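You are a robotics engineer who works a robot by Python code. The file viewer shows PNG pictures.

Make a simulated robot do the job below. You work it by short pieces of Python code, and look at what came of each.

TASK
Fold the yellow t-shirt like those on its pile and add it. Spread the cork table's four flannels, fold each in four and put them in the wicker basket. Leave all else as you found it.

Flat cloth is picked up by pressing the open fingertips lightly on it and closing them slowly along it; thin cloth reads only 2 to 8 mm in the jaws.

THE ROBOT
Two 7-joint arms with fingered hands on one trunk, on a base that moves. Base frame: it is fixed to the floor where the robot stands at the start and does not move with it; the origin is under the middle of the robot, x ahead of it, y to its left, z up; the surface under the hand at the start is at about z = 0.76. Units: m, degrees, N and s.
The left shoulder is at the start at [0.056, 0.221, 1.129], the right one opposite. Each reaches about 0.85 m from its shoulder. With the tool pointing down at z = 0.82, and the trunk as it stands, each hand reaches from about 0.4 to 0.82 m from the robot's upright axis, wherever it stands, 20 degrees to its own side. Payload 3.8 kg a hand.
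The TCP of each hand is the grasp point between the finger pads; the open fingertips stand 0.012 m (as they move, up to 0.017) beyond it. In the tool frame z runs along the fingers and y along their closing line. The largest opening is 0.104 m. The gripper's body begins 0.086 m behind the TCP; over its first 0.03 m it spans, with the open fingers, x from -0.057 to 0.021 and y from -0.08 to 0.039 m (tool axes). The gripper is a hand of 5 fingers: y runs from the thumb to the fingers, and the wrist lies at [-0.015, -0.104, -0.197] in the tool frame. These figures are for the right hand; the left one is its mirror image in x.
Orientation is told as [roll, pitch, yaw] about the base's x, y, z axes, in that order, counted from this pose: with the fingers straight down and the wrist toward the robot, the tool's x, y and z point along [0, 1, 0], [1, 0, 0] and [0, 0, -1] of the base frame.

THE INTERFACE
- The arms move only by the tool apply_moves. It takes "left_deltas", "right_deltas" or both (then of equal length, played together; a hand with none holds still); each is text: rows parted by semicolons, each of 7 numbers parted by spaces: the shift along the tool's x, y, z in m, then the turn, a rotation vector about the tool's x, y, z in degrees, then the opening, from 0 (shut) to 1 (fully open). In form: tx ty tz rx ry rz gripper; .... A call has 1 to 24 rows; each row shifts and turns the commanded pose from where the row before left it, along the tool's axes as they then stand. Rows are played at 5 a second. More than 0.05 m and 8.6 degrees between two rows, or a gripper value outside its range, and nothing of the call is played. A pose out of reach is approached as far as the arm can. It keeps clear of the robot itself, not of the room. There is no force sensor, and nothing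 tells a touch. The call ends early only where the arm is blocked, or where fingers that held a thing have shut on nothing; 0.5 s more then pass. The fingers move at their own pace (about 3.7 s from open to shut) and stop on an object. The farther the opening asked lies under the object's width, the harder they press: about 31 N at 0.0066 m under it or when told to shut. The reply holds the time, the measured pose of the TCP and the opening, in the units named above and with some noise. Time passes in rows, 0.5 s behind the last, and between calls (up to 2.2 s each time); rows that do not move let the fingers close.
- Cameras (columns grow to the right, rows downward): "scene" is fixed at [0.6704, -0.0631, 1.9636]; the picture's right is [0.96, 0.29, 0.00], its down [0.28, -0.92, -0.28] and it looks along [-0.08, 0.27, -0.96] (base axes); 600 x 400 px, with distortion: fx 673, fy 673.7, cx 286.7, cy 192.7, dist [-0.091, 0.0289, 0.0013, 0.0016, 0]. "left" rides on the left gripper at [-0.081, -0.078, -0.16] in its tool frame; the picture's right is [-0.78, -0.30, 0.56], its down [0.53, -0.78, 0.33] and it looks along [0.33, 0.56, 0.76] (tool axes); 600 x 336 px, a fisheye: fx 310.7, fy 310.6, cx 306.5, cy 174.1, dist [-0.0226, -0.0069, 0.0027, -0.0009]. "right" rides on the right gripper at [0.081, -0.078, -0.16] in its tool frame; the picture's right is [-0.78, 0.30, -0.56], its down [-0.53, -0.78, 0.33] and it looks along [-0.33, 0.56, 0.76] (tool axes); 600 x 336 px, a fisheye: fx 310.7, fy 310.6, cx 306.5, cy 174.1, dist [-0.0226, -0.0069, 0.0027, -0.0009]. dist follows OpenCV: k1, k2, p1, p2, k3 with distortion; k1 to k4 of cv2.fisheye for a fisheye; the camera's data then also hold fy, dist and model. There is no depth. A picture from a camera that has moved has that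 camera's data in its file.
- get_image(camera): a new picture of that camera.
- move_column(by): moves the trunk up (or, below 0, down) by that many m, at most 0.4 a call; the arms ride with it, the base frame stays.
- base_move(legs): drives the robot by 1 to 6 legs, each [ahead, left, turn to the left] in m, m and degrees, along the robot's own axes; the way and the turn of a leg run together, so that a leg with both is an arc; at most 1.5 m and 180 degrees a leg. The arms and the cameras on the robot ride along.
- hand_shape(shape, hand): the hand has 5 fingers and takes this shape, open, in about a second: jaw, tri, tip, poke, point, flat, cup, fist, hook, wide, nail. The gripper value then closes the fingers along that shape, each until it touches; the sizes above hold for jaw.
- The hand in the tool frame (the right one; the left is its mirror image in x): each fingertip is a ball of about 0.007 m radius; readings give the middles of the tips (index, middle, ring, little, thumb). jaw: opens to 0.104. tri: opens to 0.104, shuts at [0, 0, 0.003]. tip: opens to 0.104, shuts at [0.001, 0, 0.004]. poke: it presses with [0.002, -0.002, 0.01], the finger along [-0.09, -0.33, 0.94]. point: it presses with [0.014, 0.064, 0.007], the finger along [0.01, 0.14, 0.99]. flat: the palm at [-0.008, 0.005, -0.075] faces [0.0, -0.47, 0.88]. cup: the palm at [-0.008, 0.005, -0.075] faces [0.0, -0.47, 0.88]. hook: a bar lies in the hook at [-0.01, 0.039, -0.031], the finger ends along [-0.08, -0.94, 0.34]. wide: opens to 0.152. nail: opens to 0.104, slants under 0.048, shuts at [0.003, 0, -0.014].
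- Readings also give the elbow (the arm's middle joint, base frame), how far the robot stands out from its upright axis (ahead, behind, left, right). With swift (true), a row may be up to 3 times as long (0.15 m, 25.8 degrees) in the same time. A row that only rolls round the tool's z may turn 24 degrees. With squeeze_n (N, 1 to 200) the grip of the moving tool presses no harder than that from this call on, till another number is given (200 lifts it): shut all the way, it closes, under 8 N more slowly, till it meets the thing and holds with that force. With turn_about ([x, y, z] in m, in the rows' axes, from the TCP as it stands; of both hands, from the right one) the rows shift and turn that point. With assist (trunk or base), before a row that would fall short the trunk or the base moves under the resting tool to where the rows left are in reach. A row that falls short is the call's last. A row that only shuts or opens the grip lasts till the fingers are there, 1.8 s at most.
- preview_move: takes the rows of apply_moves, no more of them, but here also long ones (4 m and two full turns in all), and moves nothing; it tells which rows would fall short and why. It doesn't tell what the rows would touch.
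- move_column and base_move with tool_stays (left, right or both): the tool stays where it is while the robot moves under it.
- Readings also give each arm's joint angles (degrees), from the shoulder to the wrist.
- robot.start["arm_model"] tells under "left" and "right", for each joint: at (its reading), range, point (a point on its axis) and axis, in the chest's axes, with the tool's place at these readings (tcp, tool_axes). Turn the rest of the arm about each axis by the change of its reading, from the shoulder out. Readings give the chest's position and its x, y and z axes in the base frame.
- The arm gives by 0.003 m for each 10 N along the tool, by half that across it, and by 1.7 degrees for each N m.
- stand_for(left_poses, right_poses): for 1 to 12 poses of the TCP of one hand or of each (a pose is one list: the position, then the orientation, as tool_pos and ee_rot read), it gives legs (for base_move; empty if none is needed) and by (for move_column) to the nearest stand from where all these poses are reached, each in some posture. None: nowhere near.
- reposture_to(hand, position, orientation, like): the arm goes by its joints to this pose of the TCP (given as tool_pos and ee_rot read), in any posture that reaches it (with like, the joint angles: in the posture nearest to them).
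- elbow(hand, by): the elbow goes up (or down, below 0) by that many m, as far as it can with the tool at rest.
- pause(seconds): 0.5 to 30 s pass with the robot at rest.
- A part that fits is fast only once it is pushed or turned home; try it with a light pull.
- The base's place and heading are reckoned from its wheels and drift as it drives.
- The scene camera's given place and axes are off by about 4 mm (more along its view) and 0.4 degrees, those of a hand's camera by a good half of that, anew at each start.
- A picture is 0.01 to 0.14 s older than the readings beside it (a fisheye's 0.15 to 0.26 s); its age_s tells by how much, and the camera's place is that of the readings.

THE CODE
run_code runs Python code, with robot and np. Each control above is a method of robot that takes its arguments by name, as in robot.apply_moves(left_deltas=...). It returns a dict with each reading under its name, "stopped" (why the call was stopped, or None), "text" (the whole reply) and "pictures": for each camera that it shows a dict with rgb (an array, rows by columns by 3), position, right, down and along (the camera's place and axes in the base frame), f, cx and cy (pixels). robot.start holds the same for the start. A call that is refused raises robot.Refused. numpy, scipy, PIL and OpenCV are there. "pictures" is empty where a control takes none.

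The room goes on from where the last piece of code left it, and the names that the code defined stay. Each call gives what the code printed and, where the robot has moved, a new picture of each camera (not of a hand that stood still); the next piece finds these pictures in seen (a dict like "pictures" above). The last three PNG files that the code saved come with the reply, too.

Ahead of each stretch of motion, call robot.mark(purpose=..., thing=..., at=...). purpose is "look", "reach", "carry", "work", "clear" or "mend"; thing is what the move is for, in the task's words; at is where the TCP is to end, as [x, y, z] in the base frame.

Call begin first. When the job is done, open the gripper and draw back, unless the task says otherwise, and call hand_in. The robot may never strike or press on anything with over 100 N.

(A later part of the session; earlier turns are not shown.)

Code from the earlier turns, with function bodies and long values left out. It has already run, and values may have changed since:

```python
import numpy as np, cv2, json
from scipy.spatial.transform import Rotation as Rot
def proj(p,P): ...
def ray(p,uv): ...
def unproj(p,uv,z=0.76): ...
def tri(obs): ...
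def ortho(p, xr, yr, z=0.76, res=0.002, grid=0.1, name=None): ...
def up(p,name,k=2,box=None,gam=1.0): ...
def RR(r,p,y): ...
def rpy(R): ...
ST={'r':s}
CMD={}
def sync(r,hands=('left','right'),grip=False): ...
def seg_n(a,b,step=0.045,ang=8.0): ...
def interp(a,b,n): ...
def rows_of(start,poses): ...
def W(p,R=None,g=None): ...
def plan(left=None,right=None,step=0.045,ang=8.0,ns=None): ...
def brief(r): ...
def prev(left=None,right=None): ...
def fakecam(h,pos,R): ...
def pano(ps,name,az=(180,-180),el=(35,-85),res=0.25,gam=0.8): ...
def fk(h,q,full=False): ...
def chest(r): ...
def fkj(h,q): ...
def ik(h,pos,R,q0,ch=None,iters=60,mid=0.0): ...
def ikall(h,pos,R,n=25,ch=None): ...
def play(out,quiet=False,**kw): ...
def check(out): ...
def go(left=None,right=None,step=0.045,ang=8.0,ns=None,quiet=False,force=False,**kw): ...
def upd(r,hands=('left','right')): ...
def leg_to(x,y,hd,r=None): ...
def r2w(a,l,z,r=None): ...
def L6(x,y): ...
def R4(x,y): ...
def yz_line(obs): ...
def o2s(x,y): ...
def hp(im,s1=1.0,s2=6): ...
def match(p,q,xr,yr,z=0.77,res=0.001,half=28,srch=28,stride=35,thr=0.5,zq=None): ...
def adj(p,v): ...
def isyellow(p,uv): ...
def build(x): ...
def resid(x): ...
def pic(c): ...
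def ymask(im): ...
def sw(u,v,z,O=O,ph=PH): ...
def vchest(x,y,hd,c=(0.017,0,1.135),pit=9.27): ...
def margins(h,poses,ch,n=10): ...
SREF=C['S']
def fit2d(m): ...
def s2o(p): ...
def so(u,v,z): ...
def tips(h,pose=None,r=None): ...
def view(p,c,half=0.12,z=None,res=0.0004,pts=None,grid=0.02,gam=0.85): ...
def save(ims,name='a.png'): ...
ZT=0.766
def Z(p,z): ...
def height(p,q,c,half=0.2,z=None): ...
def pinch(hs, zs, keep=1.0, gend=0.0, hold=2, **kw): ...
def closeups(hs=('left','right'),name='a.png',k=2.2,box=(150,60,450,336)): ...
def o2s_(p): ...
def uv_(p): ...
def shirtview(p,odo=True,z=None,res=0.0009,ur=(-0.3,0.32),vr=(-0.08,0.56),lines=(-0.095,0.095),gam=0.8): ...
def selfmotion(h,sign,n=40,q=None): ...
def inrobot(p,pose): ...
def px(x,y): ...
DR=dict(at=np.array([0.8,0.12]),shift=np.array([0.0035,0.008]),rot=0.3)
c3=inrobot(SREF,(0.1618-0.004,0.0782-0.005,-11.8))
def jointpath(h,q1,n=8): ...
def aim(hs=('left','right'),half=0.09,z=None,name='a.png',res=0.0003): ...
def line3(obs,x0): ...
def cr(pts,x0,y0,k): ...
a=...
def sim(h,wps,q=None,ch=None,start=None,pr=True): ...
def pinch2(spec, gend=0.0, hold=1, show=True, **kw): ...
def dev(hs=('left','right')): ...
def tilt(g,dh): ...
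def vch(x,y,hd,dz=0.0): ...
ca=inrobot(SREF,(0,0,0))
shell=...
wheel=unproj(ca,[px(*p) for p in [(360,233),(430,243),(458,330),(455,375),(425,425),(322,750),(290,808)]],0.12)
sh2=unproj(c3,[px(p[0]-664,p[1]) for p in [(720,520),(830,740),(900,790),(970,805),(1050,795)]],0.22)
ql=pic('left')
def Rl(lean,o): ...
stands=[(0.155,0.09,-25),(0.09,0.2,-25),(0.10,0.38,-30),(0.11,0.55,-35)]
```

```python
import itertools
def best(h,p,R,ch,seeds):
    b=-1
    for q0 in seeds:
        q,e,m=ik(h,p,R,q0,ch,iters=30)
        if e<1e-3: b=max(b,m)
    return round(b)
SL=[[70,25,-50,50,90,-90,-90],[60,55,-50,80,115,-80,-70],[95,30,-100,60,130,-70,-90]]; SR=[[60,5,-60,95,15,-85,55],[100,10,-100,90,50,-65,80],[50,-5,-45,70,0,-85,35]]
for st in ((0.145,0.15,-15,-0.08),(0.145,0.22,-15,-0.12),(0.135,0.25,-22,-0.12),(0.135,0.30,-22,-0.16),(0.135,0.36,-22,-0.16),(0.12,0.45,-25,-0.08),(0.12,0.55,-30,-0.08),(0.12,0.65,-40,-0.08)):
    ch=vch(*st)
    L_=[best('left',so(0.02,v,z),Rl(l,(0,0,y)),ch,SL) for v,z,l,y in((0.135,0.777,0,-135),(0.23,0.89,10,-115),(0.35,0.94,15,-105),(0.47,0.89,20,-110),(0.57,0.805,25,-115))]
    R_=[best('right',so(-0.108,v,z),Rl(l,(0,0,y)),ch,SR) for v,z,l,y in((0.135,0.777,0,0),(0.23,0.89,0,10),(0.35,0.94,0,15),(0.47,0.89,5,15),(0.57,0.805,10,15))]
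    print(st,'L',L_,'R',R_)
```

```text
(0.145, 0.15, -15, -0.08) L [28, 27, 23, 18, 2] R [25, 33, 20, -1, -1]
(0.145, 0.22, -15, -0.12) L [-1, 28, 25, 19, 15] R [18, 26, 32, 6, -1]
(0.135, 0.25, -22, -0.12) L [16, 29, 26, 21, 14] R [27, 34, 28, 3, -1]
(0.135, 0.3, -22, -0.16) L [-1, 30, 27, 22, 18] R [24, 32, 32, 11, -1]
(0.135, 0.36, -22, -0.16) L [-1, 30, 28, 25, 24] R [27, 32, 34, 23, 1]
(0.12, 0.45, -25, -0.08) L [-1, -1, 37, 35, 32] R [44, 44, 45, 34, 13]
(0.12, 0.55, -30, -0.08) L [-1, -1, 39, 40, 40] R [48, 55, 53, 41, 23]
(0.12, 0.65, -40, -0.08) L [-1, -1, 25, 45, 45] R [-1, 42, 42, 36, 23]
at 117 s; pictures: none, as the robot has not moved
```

```python
stands=[(0.14,0.14,-15,-0.08),(0.115,0.25,-18,-0.08),(0.11,0.38,-23,-0.08),(0.11,0.53,-29,-0.08)]
def paths(h):
    if h=='left': return 0.02,((0.135,0.777,0,-135),(0.23,0.89,10,-115),(0.34,0.95,15,-105),(0.47,0.89,20,-110),(0.57,0.805,25,-115))
    return -0.108,((0.135,0.777,0,0),(0.23,0.89,0,10),(0.34,0.95,0,15),(0.47,0.89,5,15),(0.57,0.805,10,15))
for h,seed in(('left',[80,25,-60,50,100,-90,-90]),('right',[65,20,-65,110,25,-90,60]),('right',[45,20,-35,110,10,-100,40])):
    gu,pp=paths(h); wp=[W(so(gu,v,z),Rl(l,(0,0,y)),0.3) for v,z,l,y in pp]
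    ch=vch(*stands[0]); qq,e,m=ik(h,wp[0][0],wp[0][1],seed,ch); print(h,qq.round(),round(e,3))
    qq,cur=sim(h,wp[1:3],q=qq,ch=ch,start=wp[0])
    for st in stands[1:]:
        ch=vch(*st); qq,e,m=ik(h,cur[0],cur[1],qq,ch); print('    stand',st,qq.round(),round(e,3),round(m))
    qq,cur=sim(h,wp[3:],q=qq,ch=ch,start=cur)
```

```text
left [ 93.   6. -63.  31.  98. -96. -96.] 0.0
   left [0.761 0.114 0.89 ] [   4.   -9. -115.] [ 87  35 -50  69 107 -91 -69] err 0.000 marg 20
   left [0.767 0.224 0.95 ] [   4.  -14. -106.] [ 85  50 -42  74 115 -94 -65] err 0.000 marg 20
    stand (0.115, 0.25, -18, -0.08) [ 90.  39. -46.  67. 109. -89. -61.] 0.0 26
    stand (0.11, 0.38, -23, -0.08) [ 94.  30. -49.  61. 104. -82. -56.] 0.0 33
    stand (0.11, 0.53, -29, -0.08) [101.  14. -53.  38.  99. -76. -58.] 0.0 36
   left [0.773 0.354 0.89 ] [   7.  -19. -111.] [ 83  38 -45  65 107 -77 -66] err 0.000 marg 37
   left [0.778 0.454 0.805] [  11.  -23. -117.] [ 67  49 -38  66 117 -79 -88] err 0.000 marg 35
right [ 67.  26. -63. 117.  28. -91.  56.] 0.0
   right [0.633 0.121 0.89 ] [ 0.  0. 10.] [  80    7  -59  108   37 -101   51] err 0.000 marg 13
   right [0.639 0.231 0.95 ] [ 0.  0. 15.] [  91  -13  -59   89   39 -102   50] err 0.000 marg 10
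    stand (0.115, 0.25, -18, -0.08) [ 88.  -1. -55.  96.  44. -99.  40.] 0.0 16
    stand (0.11, 0.38, -23, -0.08) [ 86.  10. -49.  98.  50. -96.  27.] 0.0 19
    stand (0.11, 0.53, -29, -0.08) [ 86.  18. -43.  89.  58. -91.   8.] 0.0 24
   right [0.645 0.36  0.89 ] [-5.  1. 15.] [ 83   6 -56  92  45 -89  22] err 0.000 marg 24
   right [0.65  0.46  0.805] [-10.   3.  15.] [ 80  -7 -70  84  33 -85  31] err 0.000 marg 16
right [ 47.  12. -45. 117.  11. -98.  36.] 0.0
   right [0.633 0.121 0.89 ] [ 0.  0. 10.] [  63   -6  -46  108   16 -110   33] err 0.000 marg 4
   right [0.639 0.231 0.95 ] [ 0.  0. 15.] [  77  -23  -48   89   18 -109   36] err 0.000 marg 0
    stand (0.115, 0.25, -18, -0.08) [  75.  -13.  -41.   96.   24. -108.   27.] 0.0 7
    stand (0.11, 0.38, -23, -0.08) [  74.   -3.  -33.   98.   31. -107.   15.] 0.0 8
    stand (0.11, 0.53, -29, -0.08) [  76.    4.  -26.   89.   40. -102.   -2.] 0.0 13
   right [0.645 0.36  0.89 ] [-5.  1. 15.] [ 71  -5 -41  92  28 -98  10] err 0.000 marg 13
   right [0.65  0.46  0.805] [-10.   3.  15.] [ 65 -14 -56  84  16 -91  18] err 0.000 marg 9
at 117 s; pictures: none, as the robot has not moved
```

```python
robot.mark(purpose="reach",thing="yellow t-shirt",at=list(so(0.02,0.135,0.777)))
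r=upd(robot.base_move(legs=[leg_to(0.145,0.12,-15)]))
r=upd(robot.move_column(by=-0.08,tool_stays='both')); print(r['right_elbow'])
Lw=[W(so(0.0,0.32,0.89),(0,-5,-70),0.38),W(so(0.02,0.135,0.83),(0,tilt(0.38,0.002),-135))]
Rw=[W(so(-0.09,0.09,0.86),(0,-2,3),0.38),W(so(-0.108,0.135,0.83),(0,tilt(0.38,0.002),0))]
sim('left',Lw); qq,cur=sim('right',Rw)
gu,pp=paths('right'); wp=[W(so(gu,v,z),Rl(l,(0,0,y)),0.3) for v,z,l,y in pp]; sim('right',wp[:3],q=qq,start=cur)
for o in selfmotion('right',-1,12)[::2]: print(o)
print(check(plan(Lw,Rw)))
```

```text
t 118.4 stopped: None | base [0.1458, 0.1186, -15.2] trunk [-0.209, 0.248]
  left [0.636, 0.4436, 0.8606] [0.1, -3.2, -6.6] w 0.0364 q [43.9, 119.0, -63.8, 130.2, 51.6, -24.2, 58.7]
  right [0.6563, -0.0522, 0.8608] [0.1, 0.1, 5.5] w 0.0371 q [113.4, 32.6, -117.5, 106.6, 58.9, -48.2, 69.7]
t 120.4 stopped: None | base [0.1458, 0.1185, -15.2] trunk [-0.129, 0.328]
  left [0.6352, 0.4442, 0.8614] [0.1, -3.1, -6.8] w 0.0364 q [44.5, 142.9, -52.8, 136.6, 95.9, -14.4, 28.7]
  right [0.6557, -0.0518, 0.8623] [0.1, 0.0, 5.6] w 0.0371 q [128.3, 38.0, -109.9, 115.2, 69.7, -57.6, 65.2]
[0.3549, -0.3329, 1.1231]
   left [0.746 0.205 0.89 ] [  0.  -5. -70.] [ 59  57 -23 103  89 -80 -25] err 0.000 marg 9
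   left [0.756 0.019 0.83 ] [   0.   -3. -135.] [  89   11  -47   42   90 -105  -89] err 0.000 marg 10
   right [ 0.644 -0.02   0.86 ] [ 0. -2.  3.] [ 128   34 -110  118   65  -61   76] err 0.000 marg 25
   right [0.629 0.026 0.83 ] [ 0. -3.  0.] [ 125   25 -110  119   57  -66   91] err 0.000 marg 24
   right [0.629 0.026 0.777] [0. 0. 0.] [ 120   23 -114  116   54  -63   92] err 0.000 marg 26
   right [0.633 0.121 0.89 ] [ 0.  0. 10.] [ 128   11 -101  107   73  -66   77] err 0.000 marg 29
   right [0.639 0.231 0.95 ] [ 0.  0. 15.] [131  -7 -93  86  81 -70  69] err 0.000 marg 15
([124, 39, -105, 115, 68, -61, 64], [0.36, -0.34, 1.1], 29)
([114, 40, -95, 115, 64, -67, 61], [0.36, -0.34, 1.07], 29)
([104, 40, -85, 115, 60, -73, 57], [0.36, -0.34, 1.03], 29)
([95, 39, -75, 115, 56, -79, 54], [0.36, -0.34, 1.0], 29)
([86, 36, -65, 115, 51, -84, 50], [0.36, -0.33, 0.96], 29)
([77, 32, -56, 115, 46, -90, 45], [0.36, -0.31, 0.93], 25)
True
at 120 s; pictures: scene, right, left
```

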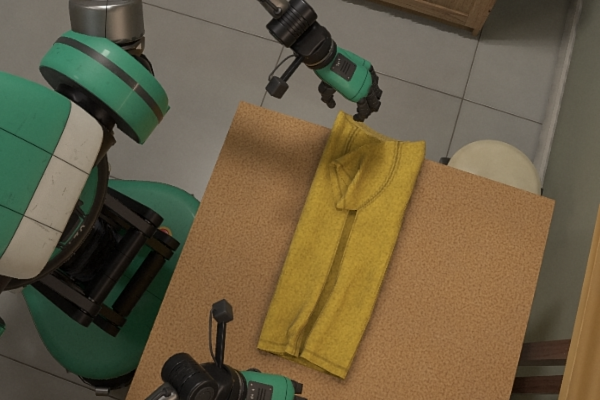

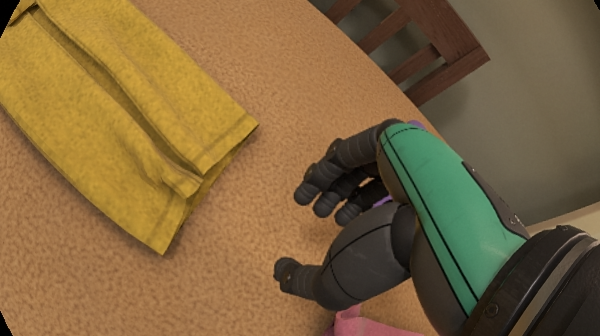

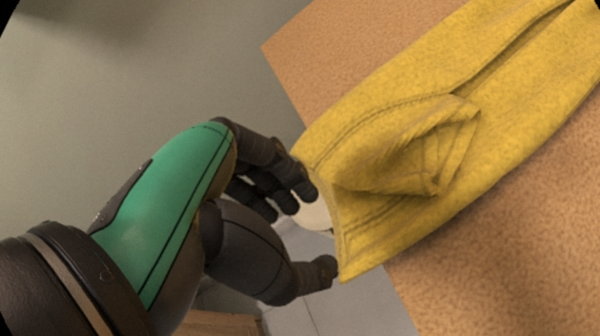

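```python
Lw=[W(so(0.0,0.32,0.89),(0,-5,-70),0.38),W(so(0.02,0.137,0.815),(0,tilt(0.38,0.002),-137))]
Rw=[W(so(-0.09,0.09,0.86),(0,-2,3),0.38),W(so(-0.108,0.135,0.815),(0,tilt(0.38,0.002),-5))]
r=go(left=Lw,right=Rw)
q=aim(half=0.08,z=0.772)
def register(hs=('left','right'),xr=(0.42,1.05),yr=(-0.2,0.44)):
    sc=pic('scene'); out=[]
    for h in hs:
        m=match(sc,pic(h),xr,yr,z=ZT+0.001,thr=0.4,srch=35,stride=22); m=[x for x in m if not isyellow(sc,x[0])]
        f=fit2d(m) if len(m)>4 else None; print(h,f); out.append(f)
    return out
register()
```

```text
t 124.3 stopped: None | base [0.1458, 0.1186, -15.2] trunk [-0.129, 0.328]
  left [0.7585, 0.0219, 0.8147] [0.2, -3.1, -136.9] w 0.0394 q [90.3, 10.4, -51.1, 39.2, 92.6, -103.7, -93.1]
  right [0.6291, 0.0263, 0.8137] [-0.1, -3.4, -5.2] w 0.0394 q [123.4, 22.5, -110.7, 118.7, 54.9, -70.1, 97.0]
left {'n': 6, 'at': array([0.631, 0.076]), 'shift': array([ 0.0044, -0.001 ]), 'rot': np.float64(-7.34), 'scale': np.float64(1.0314), 'err': 0.0079}
right None
at 124 s; pictures: scene, right, left, a.png
```

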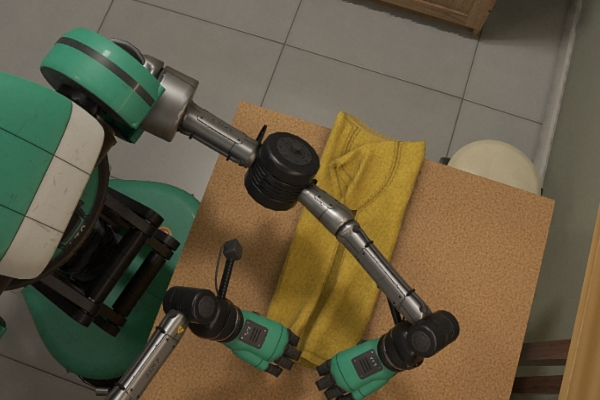

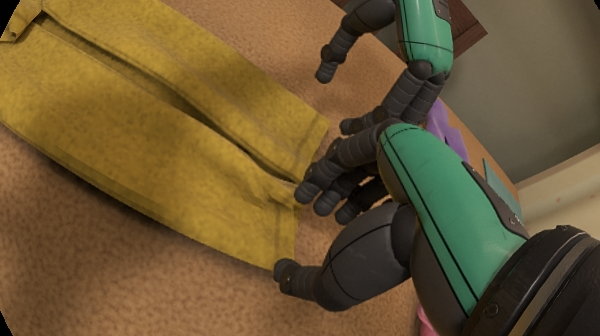

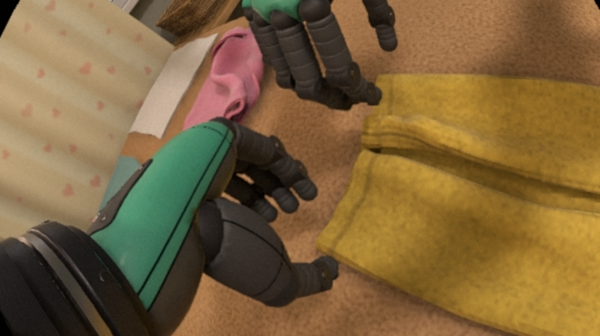

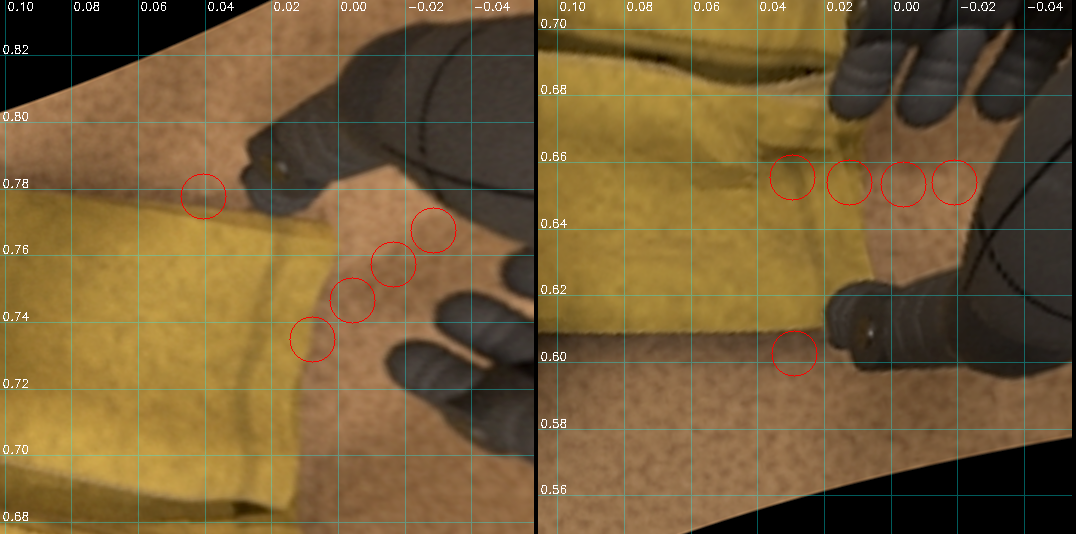

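```python
pl=CMD['left'][0]+[0.004,0.013,0]; pr=CMD['right'][0]+[-0.002,0.004,0]
r=go(left=[W(Z(pl,0.795),(0,tilt(0.38,0.002),-143)),W(Z(pl,0.7775))],right=[W(Z(pr,0.795)),W(Z(pr,0.7775))],step=[0.02,0.007],quiet=True); dev()
def zc(h,press=0.001): return ST['r'][h+'_tool_pos'][2]-press
```

```text
left meas-cmd mm [1.6 0.5 0.2] w 0.0394 [[-0.006, 0.0269, 0.005], [0.0109, 0.0268, 0.0029], [-0.0005, -0.0269, 0.0036]]
right meas-cmd mm [ 0.9 -0.2  0.8] w 0.0398 [[0.0056, 0.0257, 0.0043], [-0.0098, 0.0267, 0.0046], [0.0001, -0.0269, 0.0024]]
at 126 s; pictures: scene, right, left
```

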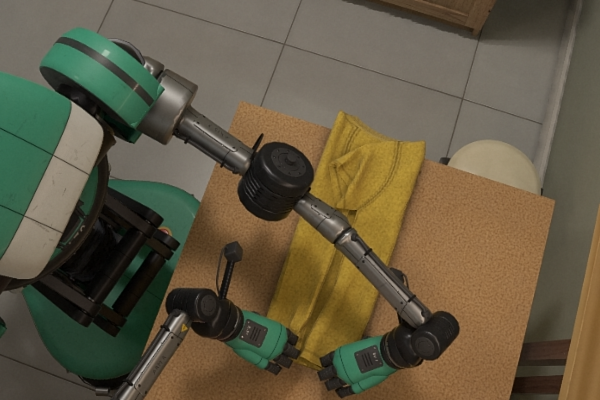

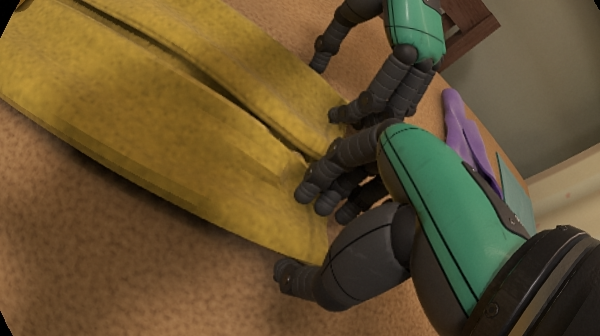

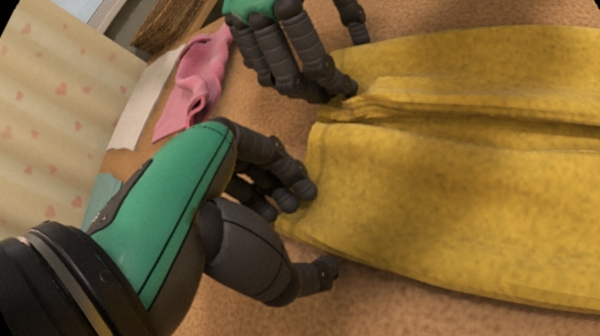

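```python
r=pinch2({'left':dict(z=0.776,yaw=-143,dh=0.002,keep=0.3),'right':dict(z=0.7768,yaw=-5,dh=0.002,keep=0.3)},squeeze_n=10)
q=closeups()
```

```text
left meas-cmd mm [2.6 0.5 0.1] w 0.0099 [[-0.0058, 0.0095, 0.0037], [0.0105, 0.0099, 0.0025], [-0.0012, -0.0049, 0.0009]]
right meas-cmd mm [1.2 0.2 0. ] w 0.0143 [[0.0058, 0.0109, 0.003], [-0.0106, 0.0132, 0.003], [0.0017, -0.0056, 0.0002]]
at 129 s; pictures: scene, right, left, a.png
```

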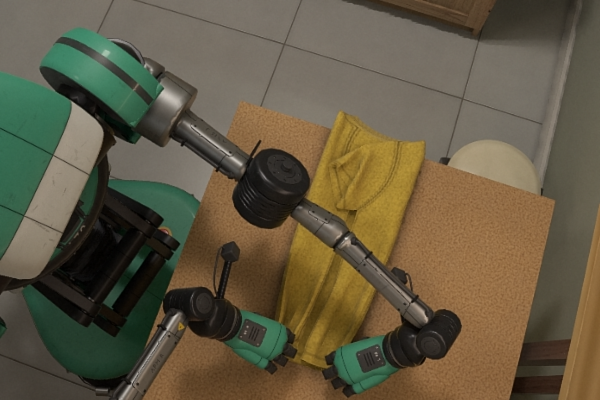

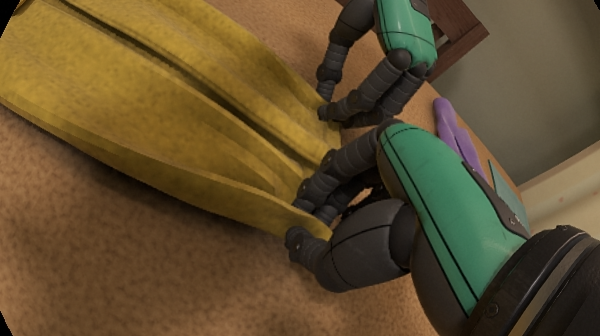

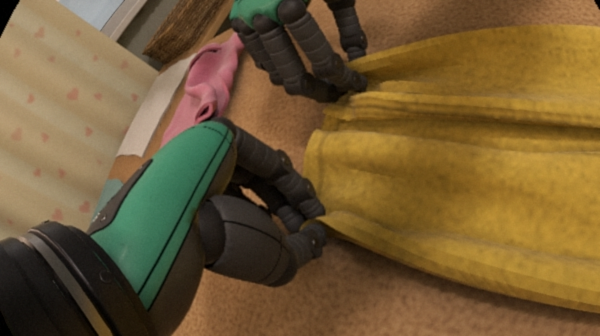

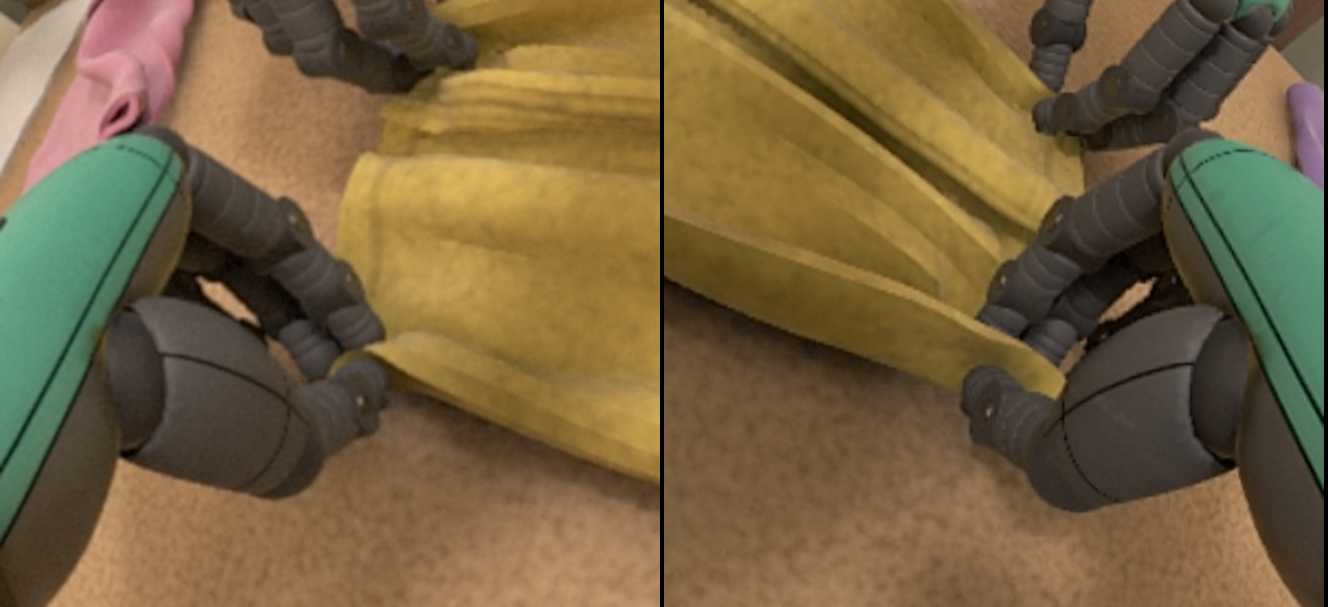

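```python
robot.mark(purpose="work",thing="yellow t-shirt",at=list(so(0.03,0.57,0.805)))
print(uv_(CMD['left'][0]),uv_(CMD['right'][0]))
Lw=[W(so(0.024,0.165,0.82),Rl(3,(0,-3,-135))),W(so(0.028,0.24,0.895),Rl(10,(0,0,-120))),W(so(0.029,0.34,0.95),Rl(15,(0,0,-110)))]
Rw=[W(so(-0.110,0.162,0.82),Rl(0,(0,-5,0))),W(so(-0.115,0.237,0.895),Rl(3,(0,-2,6))),W(so(-0.116,0.337,0.95),Rl(5,(0,0,10)))]
r=go(left=Lw,right=Rw,step=[0.012,0.025,0.025]); dev()
```

```text
[0.01915521 0.146684   0.776     ] [-0.1047409   0.13869134  0.7768    ]
t 132.1 stopped: None | base [0.1458, 0.1186, -15.2] trunk [-0.129, 0.328]
  left [0.7767, 0.2248, 0.9498] [5.6, -14.2, -110.6] w 0.0075 q [82.1, 46.0, -31.0, 69.1, 109.2, -103.8, -70.4]
  right [0.6311, 0.229, 0.9485] [-5.1, 0.8, 9.7] w 0.0112 q [129.8, -11.3, -89.8, 83.9, 77.5, -80.6, 71.8]
left meas-cmd mm [ 1.   1.1 -0.2] w 0.0075 [[-0.0058, 0.0095, 0.0037], [0.011, 0.0086, 0.0031], [0.0002, -0.0045, 0.0014]]
right meas-cmd mm [ 0.4  1.  -1.5] w 0.0112 [[0.0058, 0.0109, 0.003], [-0.0108, 0.0102, 0.0029], [0.0017, -0.0056, 0.0002]]
at 132 s; pictures: scene, right, left
```

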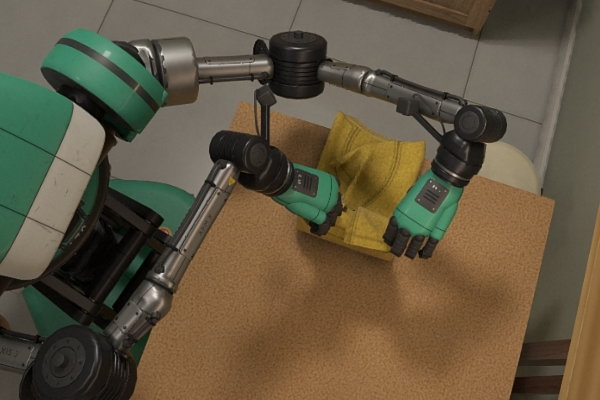

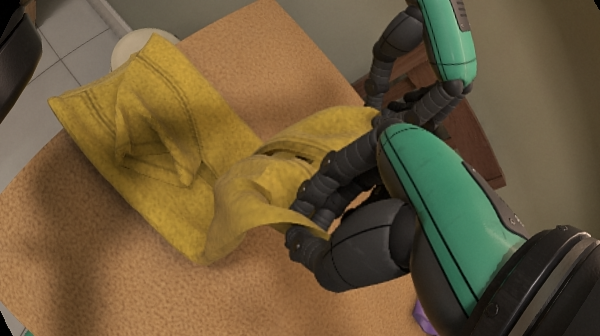

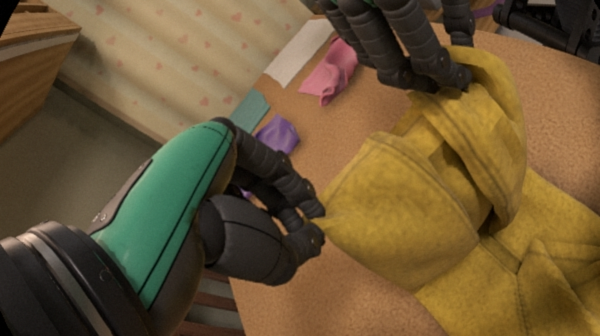

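```python
def legs_via(pts):
    cur={'robot x, y, heading':list(ST['r']['robot x, y, heading'])}; L=[]
    for p in pts: L.append(leg_to(*p,r=cur)); cur={'robot x, y, heading':list(p)}
    return L
keepL,keepR=list(CMD['left']),list(CMD['right'])
r=upd(robot.base_move(legs=legs_via([(0.11,0.22,-17),(0.105,0.53,-29)]),tool_stays='both'))
print(CMD['left'][0]-keepL[0],CMD['right'][0]-keepR[0])
def register(hs=('left','right'),xr=(0.42,1.05),yr=(-0.2,0.44)):
    out=[]
    for h in hs:
        p=pic(h); m=match(SREF,p,xr,yr,z=ZT,thr=0.4,srch=35,stride=18,half=22); m=[x for x in m if not isyellow(SREF,x[0])]
        m2=match(SCK,p,xr,yr,z=ZT,thr=0.4,srch=35,stride=18,half=22); m+=[x for x in m2 if not isyellow(SCK,x[0])]
        f=fit2d(m) if len(m)>4 else None; print(h,f); out.append(f)
    return out
SCK=pic('scene'); register()
save([shirtview(SCK,False,vr=(0.1,0.66),lines=(-0.133,0.045))])
```

```text
t 140.9 stopped: None | base [0.1032, 0.4893, -28.0] trunk [-0.129, 0.327]
  left [0.7787, 0.2213, 0.9488] [5.3, -14.0, -110.5] w 0.0075 q [102.0, 10.2, -40.9, 28.4, 90.6, -84.8, -69.7]
  right [0.6333, 0.226, 0.9482] [-4.9, 0.9, 9.7] w 0.0109 q [121.1, 28.2, -90.4, 93.7, 81.7, -66.5, 30.6]
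[ 0.00300346 -0.00244015 -0.0012    ] [ 0.00257254 -0.00197876 -0.0018    ]
left {'n': 50, 'at': array([0.682, 0.138]), 'shift': array([0.0023, 0.0106]), 'rot': np.float64(0.4), 'scale': np.float64(0.9865), 'err': 0.0026}
right {'n': 127, 'at': array([0.854, 0.304]), 'shift': array([0.0023, 0.0093]), 'rot': np.float64(0.67), 'scale': np.float64(1.0051), 'err': 0.0008}
at 141 s; pictures: scene, a.png
```

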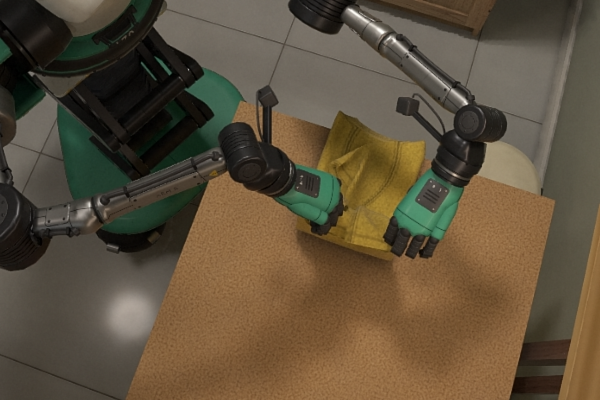

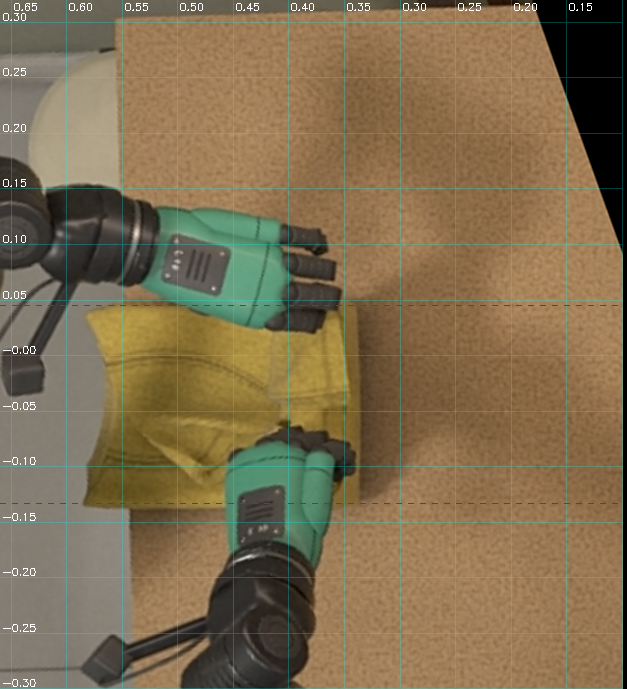

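```python
Lw=[W(so(0.029,0.45,0.915),Rl(22,(0,0,-115))),W(so(0.029,0.535,0.85),Rl(30,(0,0,-120)))]
Rw=[W(so(-0.116,0.447,0.915),Rl(12,(0,0,12))),W(so(-0.116,0.532,0.85),Rl(20,(0,0,12)))]
r=go(left=Lw,right=Rw,step=0.025)
q=closeups(name='b.png')
save([shirtview(pic('scene'),False,vr=(0.1,0.66),lines=(-0.133,0.045))])
```

```text
t 143.7 stopped: None | base [0.1032, 0.4893, -28.0] trunk [-0.129, 0.327]
  left [0.7857, 0.4187, 0.8505] [16.3, -25.6, -123.9] w 0.0071 q [69.5, 39.1, -24.8, 58.2, 108.4, -91.8, -91.4]
  right [0.6399, 0.4228, 0.8509] [-19.7, 4.0, 11.2] w 0.0109 q [114.1, -7.6, -95.5, 83.1, 61.4, -77.8, 49.8]
at 144 s; pictures: scene, right, left, b.png, a.png
```

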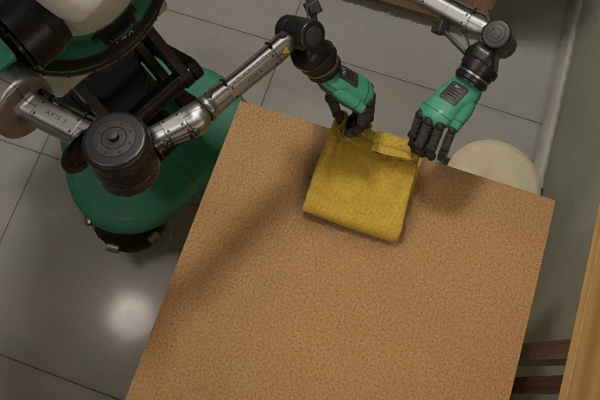

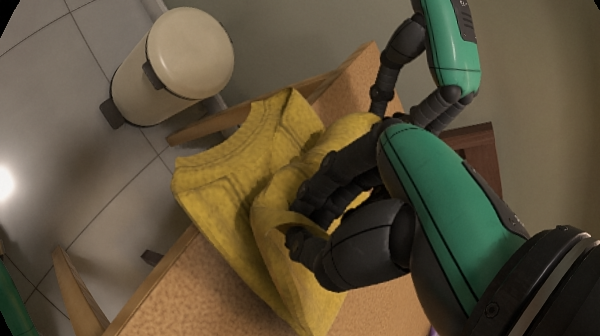

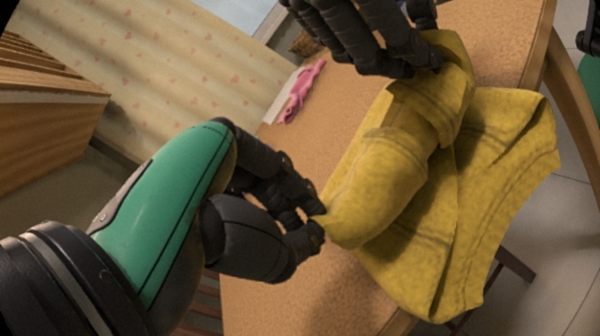

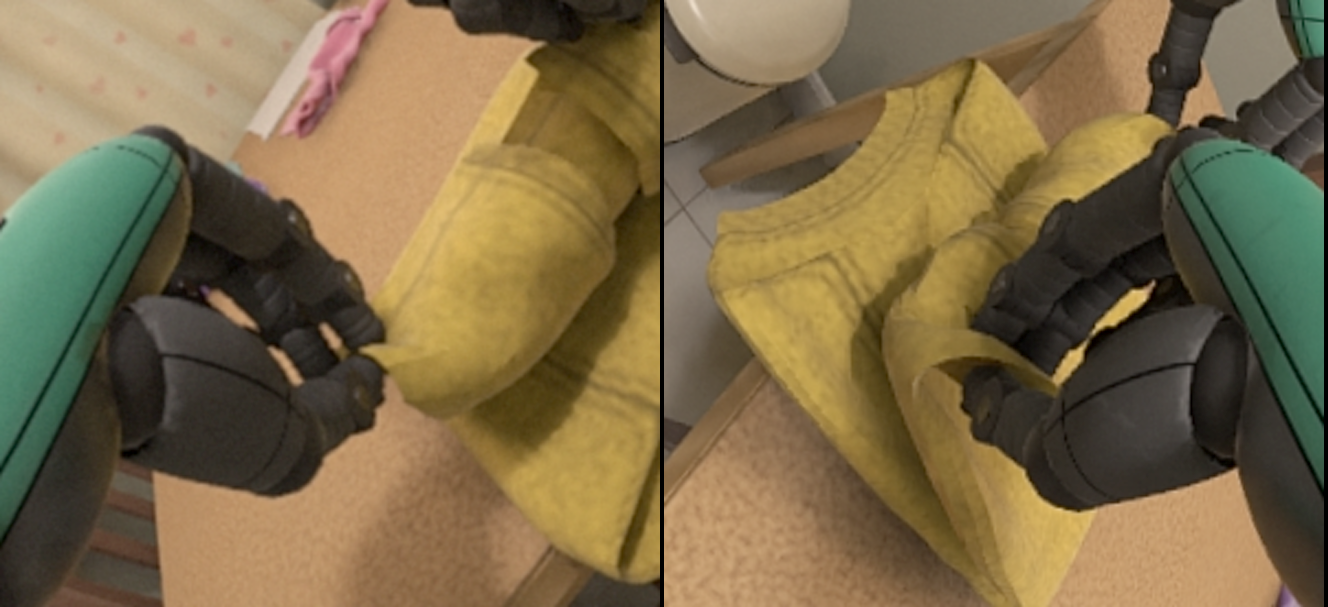

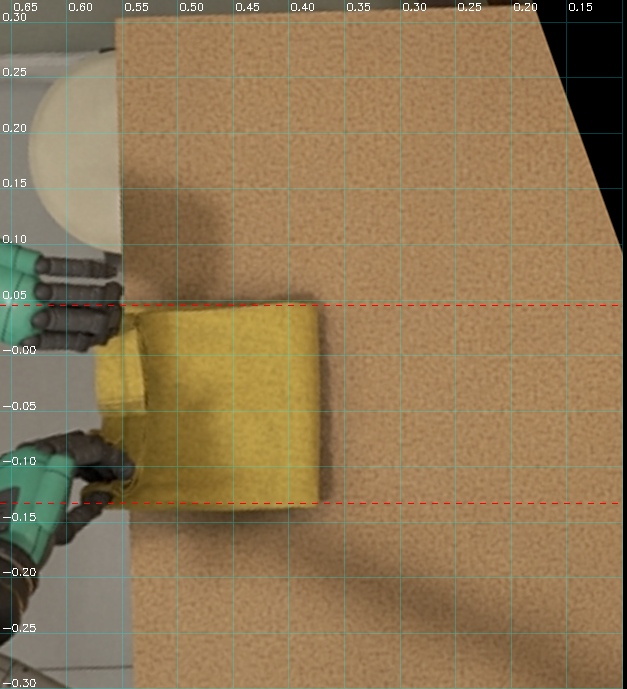

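```python
Lw=[W(so(0.031,0.545,0.83),Rl(45,(0,0,-125))),W(so(0.037,0.555,0.838),None,0.35)]
Rw=[W(so(-0.118,0.542,0.83),Rl(32,(0,0,12))),W(so(-0.124,0.552,0.838),None,0.35)]
r=go(left=Lw,right=Rw,step=0.02,ns=[0,6])
q=closeups(name='b.png')
save([shirtview(pic('scene'),False,vr=(0.3,0.66),ur=(-0.2,0.12),res=0.0005,lines=(-0.133,0.045))])
```

```text
t 146.6 stopped: None | base [0.1032, 0.4893, -28.0] trunk [-0.129, 0.327]
  left [0.7951, 0.4379, 0.8382] [30.0, -35.2, -134.6] w 0.0357 q [67.0, 37.2, -18.6, 47.8, 115.9, -96.8, -109.3]
  right [0.6338, 0.4432, 0.8377] [-31.3, 6.5, 10.1] w 0.0354 q [107.1, -17.7, -92.9, 75.7, 50.2, -90.6, 44.1]
at 147 s; pictures: scene, right, left, b.png, a.png
```

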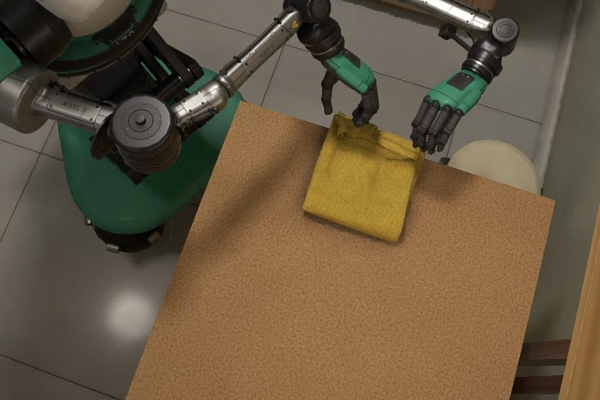

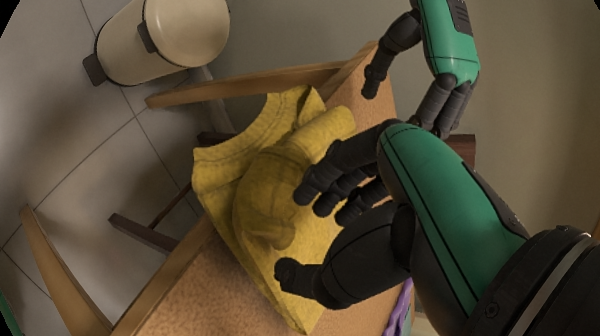

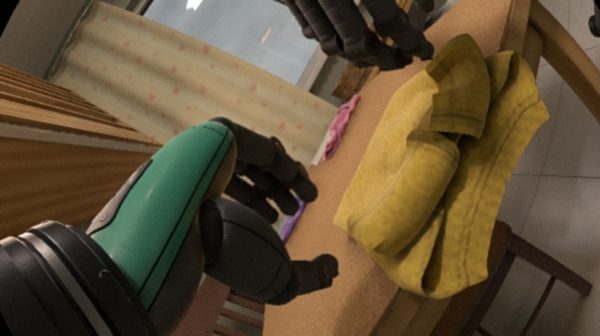

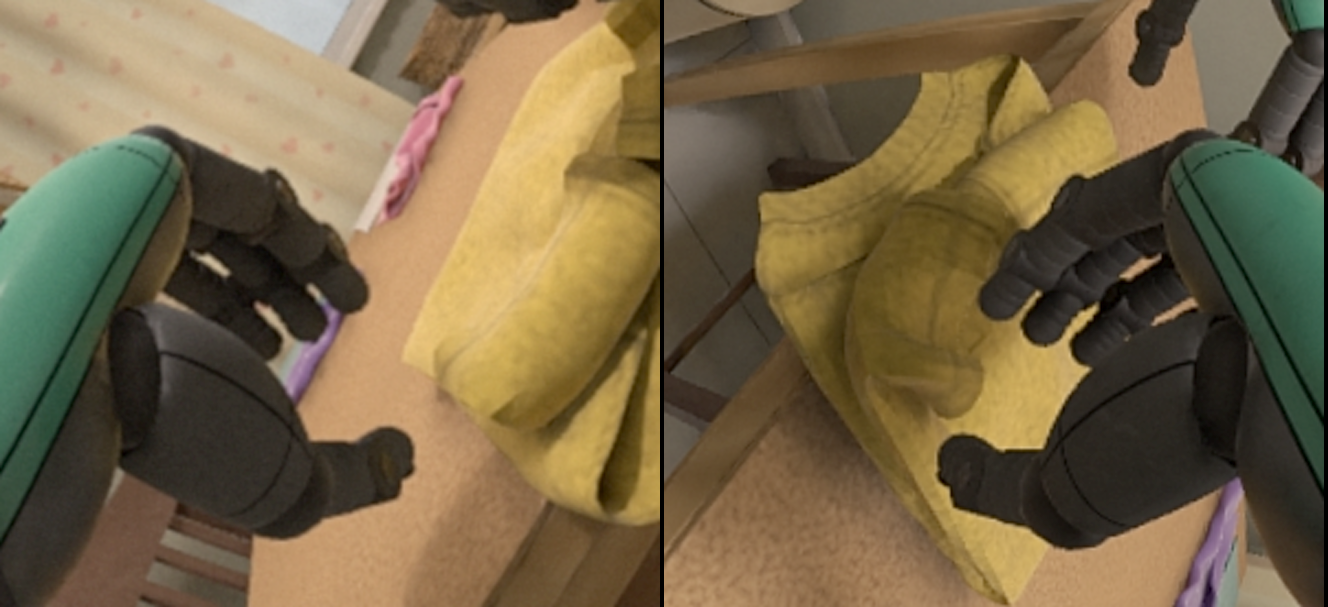

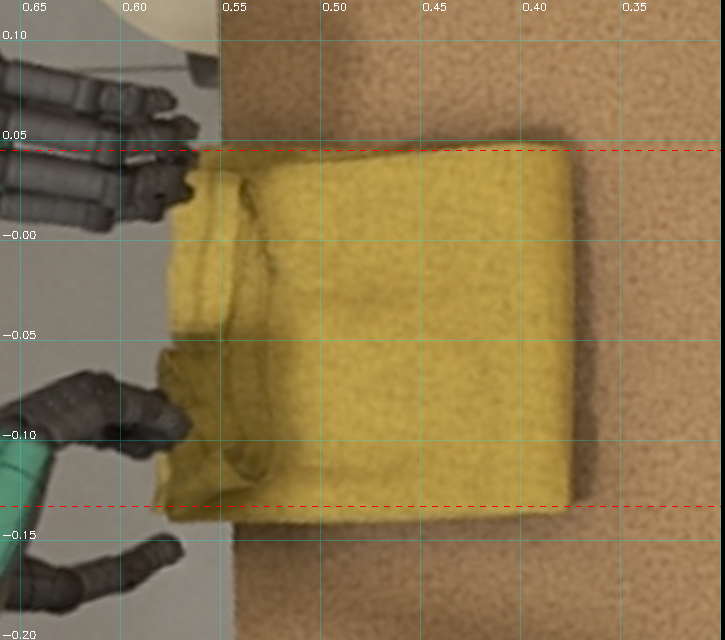

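```python
sc=pic('scene')
def dense(p,q_,xr,yr,z,half=14,stride=12,thr=0.6):
    m=match(p,q_,xr,yr,z=z,res=0.0007,half=half,srch=22,stride=stride,thr=thr); return np.array([tri([(p,a_),(q_,b_)])[0] for a_,b_,_,_,_ in m])
# hand-picked: near hem corner, far hem corner, shoulder corners
up(q['left'],'a.png',4,box=(310,10,580,320),gam=0.7); up(q['right'],'b.png',4,box=(170,70,400,336),gam=0.6)
up(sc,'c.png',7,box=(290,100,440,250),gam=0.7)
```

```text
at 147 s; pictures: a.png, b.png, c.png
```

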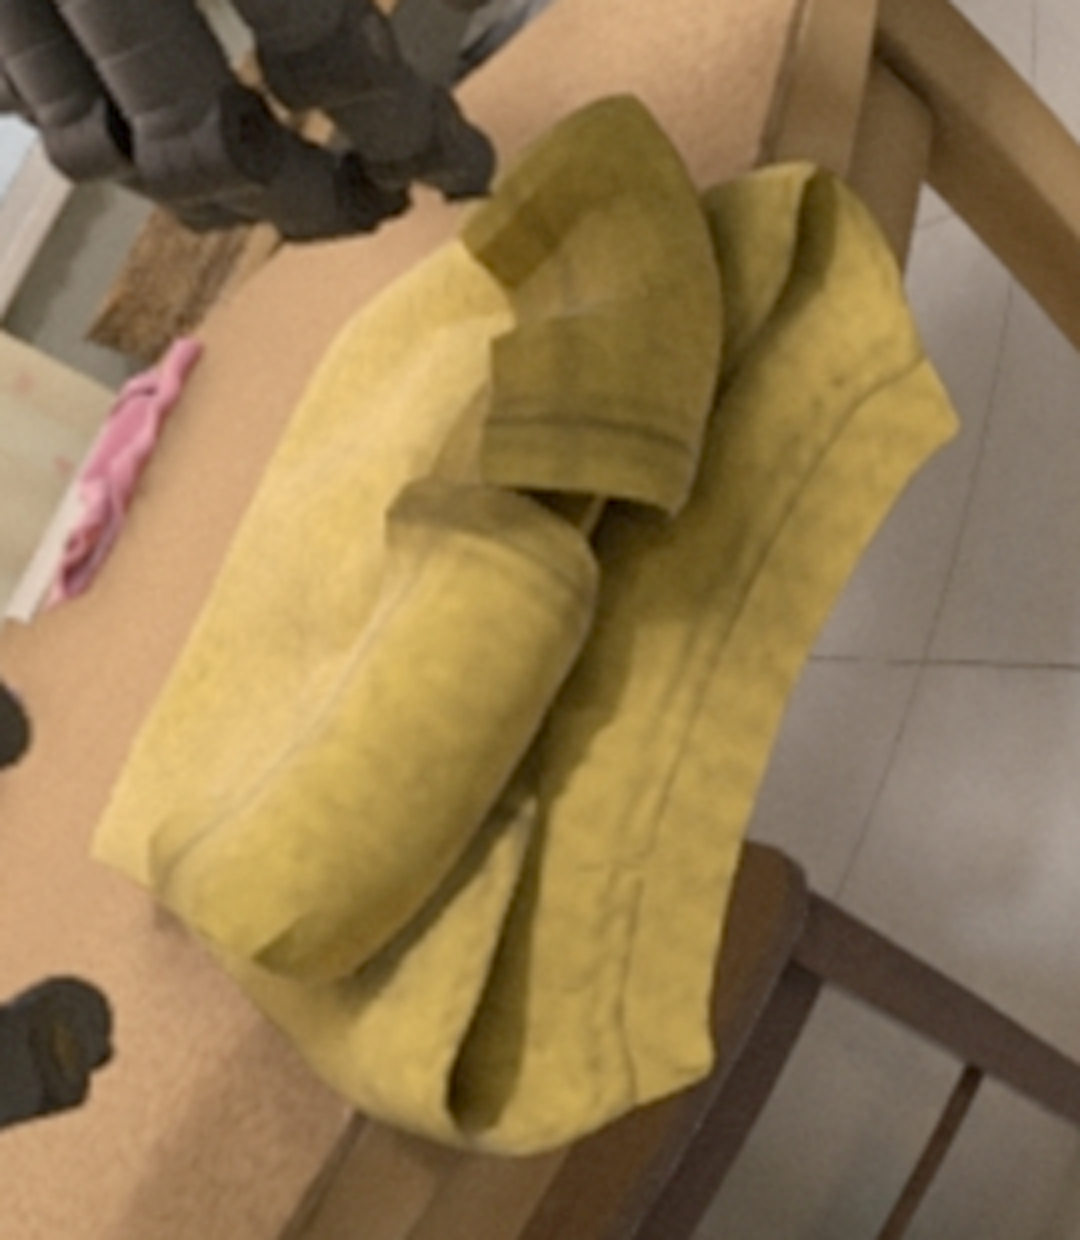

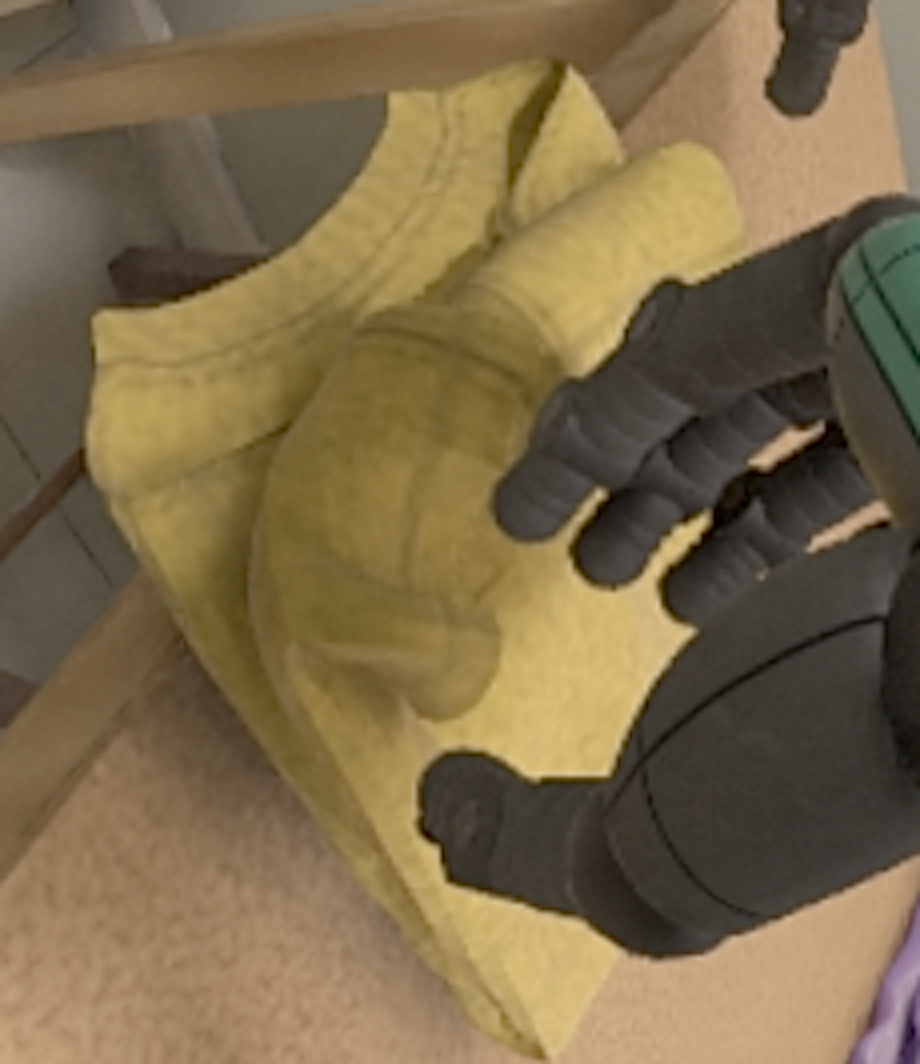

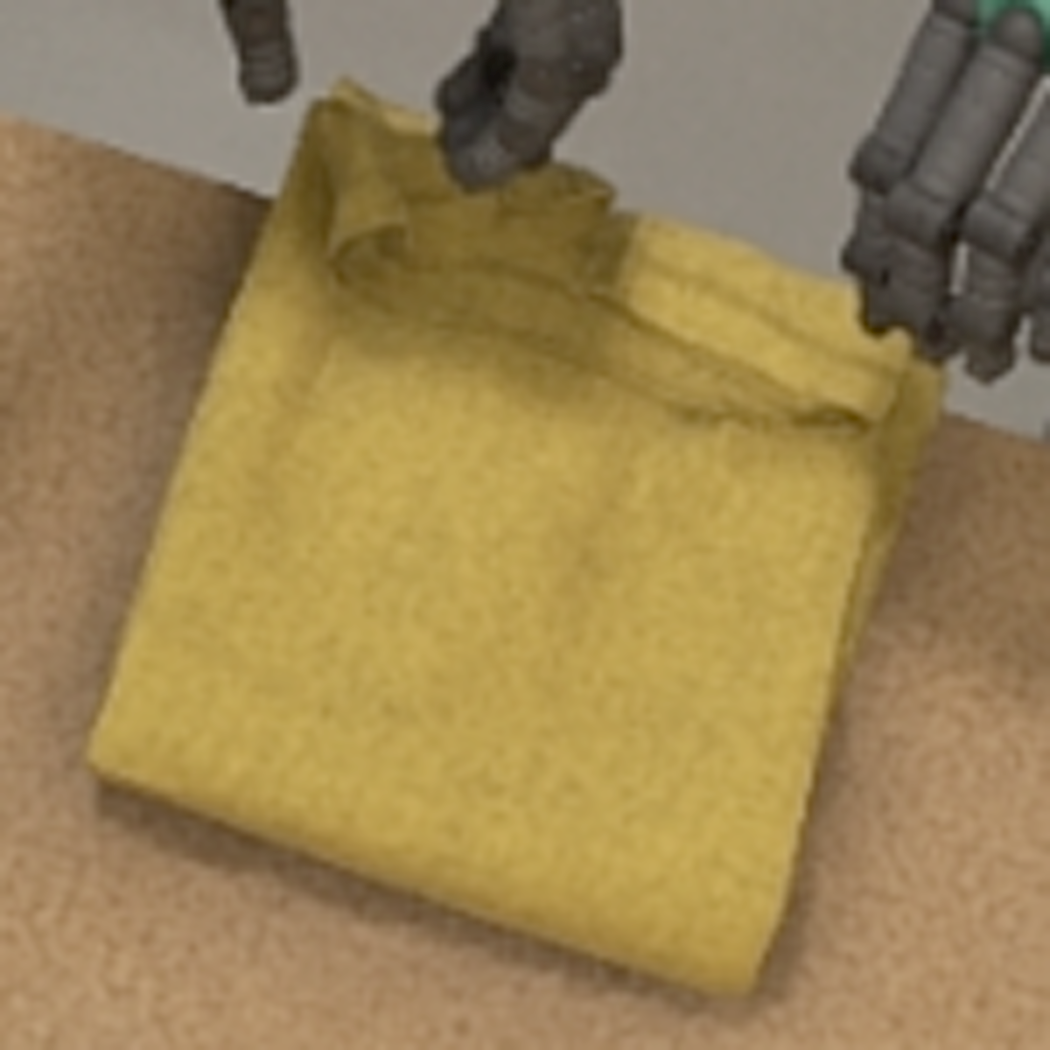

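```python
def sco(p):  # scene camera expressed in the drifted odometry frame
    q_=dict(p); a_=np.radians(DR['rot']); Rz=Rot.from_euler('z',a_).as_matrix(); q_['position']=s2o(p['position'])
    for k in('right','down','along'): q_[k]=Rz@p[k]
    return q_
so_=sco(sc)
cl=lambda x,y:cr([[x,y]],310,10,4)[0]; crr=lambda x,y:cr([[x,y]],170,70,4)[0]; cs=lambda x,y:cr([[x,y]],290,100,7)[0]
for n,obs in(('collar tip near',[(q['left'],cl(958,430)),(q['right'],crr(96,312))]),('collar tip far',[(q['left'],cl(712,1070)),(q['right'],crr(390,92))]),
  ('shoulder near',[(q['left'],cl(812,165)),(q['right'],crr(112,497)),(so_,cs(342,80))]),('shoulder far',[(q['left'],cl(462,1128)),(q['right'],crr(565,65))]),
  ('fold near',[(q['right'],crr(548,1055)),(so_,cs(90,765))]),('fold far',[(q['left'],cl(93,852)),(so_,cs(750,990))]),
  ('far flap hem seam',[(q['left'],cl(388,520)),(so_,cs(612,297))]),('near roll top',[(q['left'],cl(632,95)),(q['right'],crr(290,648)),(so_,cs(325,105))])):
    X,e=tri(obs); print(n,uv_(X).round(3),e)
D_=dense(so_,q['right'],(0.6,0.85),(0.22,0.44),0.79,half=22,thr=0.45); print(np.array([uv_(x) for x in D_]).round(3)[:40])
```

```text
collar tip near [-0.101  0.597  0.731] [array([-2.8,  0.2]), array([-2.4, -1.2])]
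collar tip far [0.014 0.589 0.723] [array([-3.4, -0.4]), array([-2.1, -0.8])]
shoulder near [-0.136  0.584  0.768] [array([-0.8, -0.3]), array([-0.3, -1.7]), array([-0.4,  0.3])]
shoulder far [0.04  0.582 0.76 ] [array([-5.4, -0.8]), array([-3.2, -0.8])]
fold near [-0.133  0.372  0.786] [array([-0.1,  0.2]), array([0.1, 0. ])]
fold far [0.047 0.376 0.782] [array([ 0.4, -0.6]), array([0.5, 0.2])]
far flap hem seam [-0.046  0.537  0.8  ] [array([-0.4,  0.6]), array([-0.2, -0.1])]
near roll top [-0.138  0.561  0.799] [array([-3.5, -0.1]), array([-1.9, -5.5]), array([-1.6,  0.3])]
[[-0.002  0.524  0.796]
 [-0.074  0.525  0.79 ]
 [-0.078  0.485  0.795]]
at 147 s; pictures: none, as the robot has not moved
```

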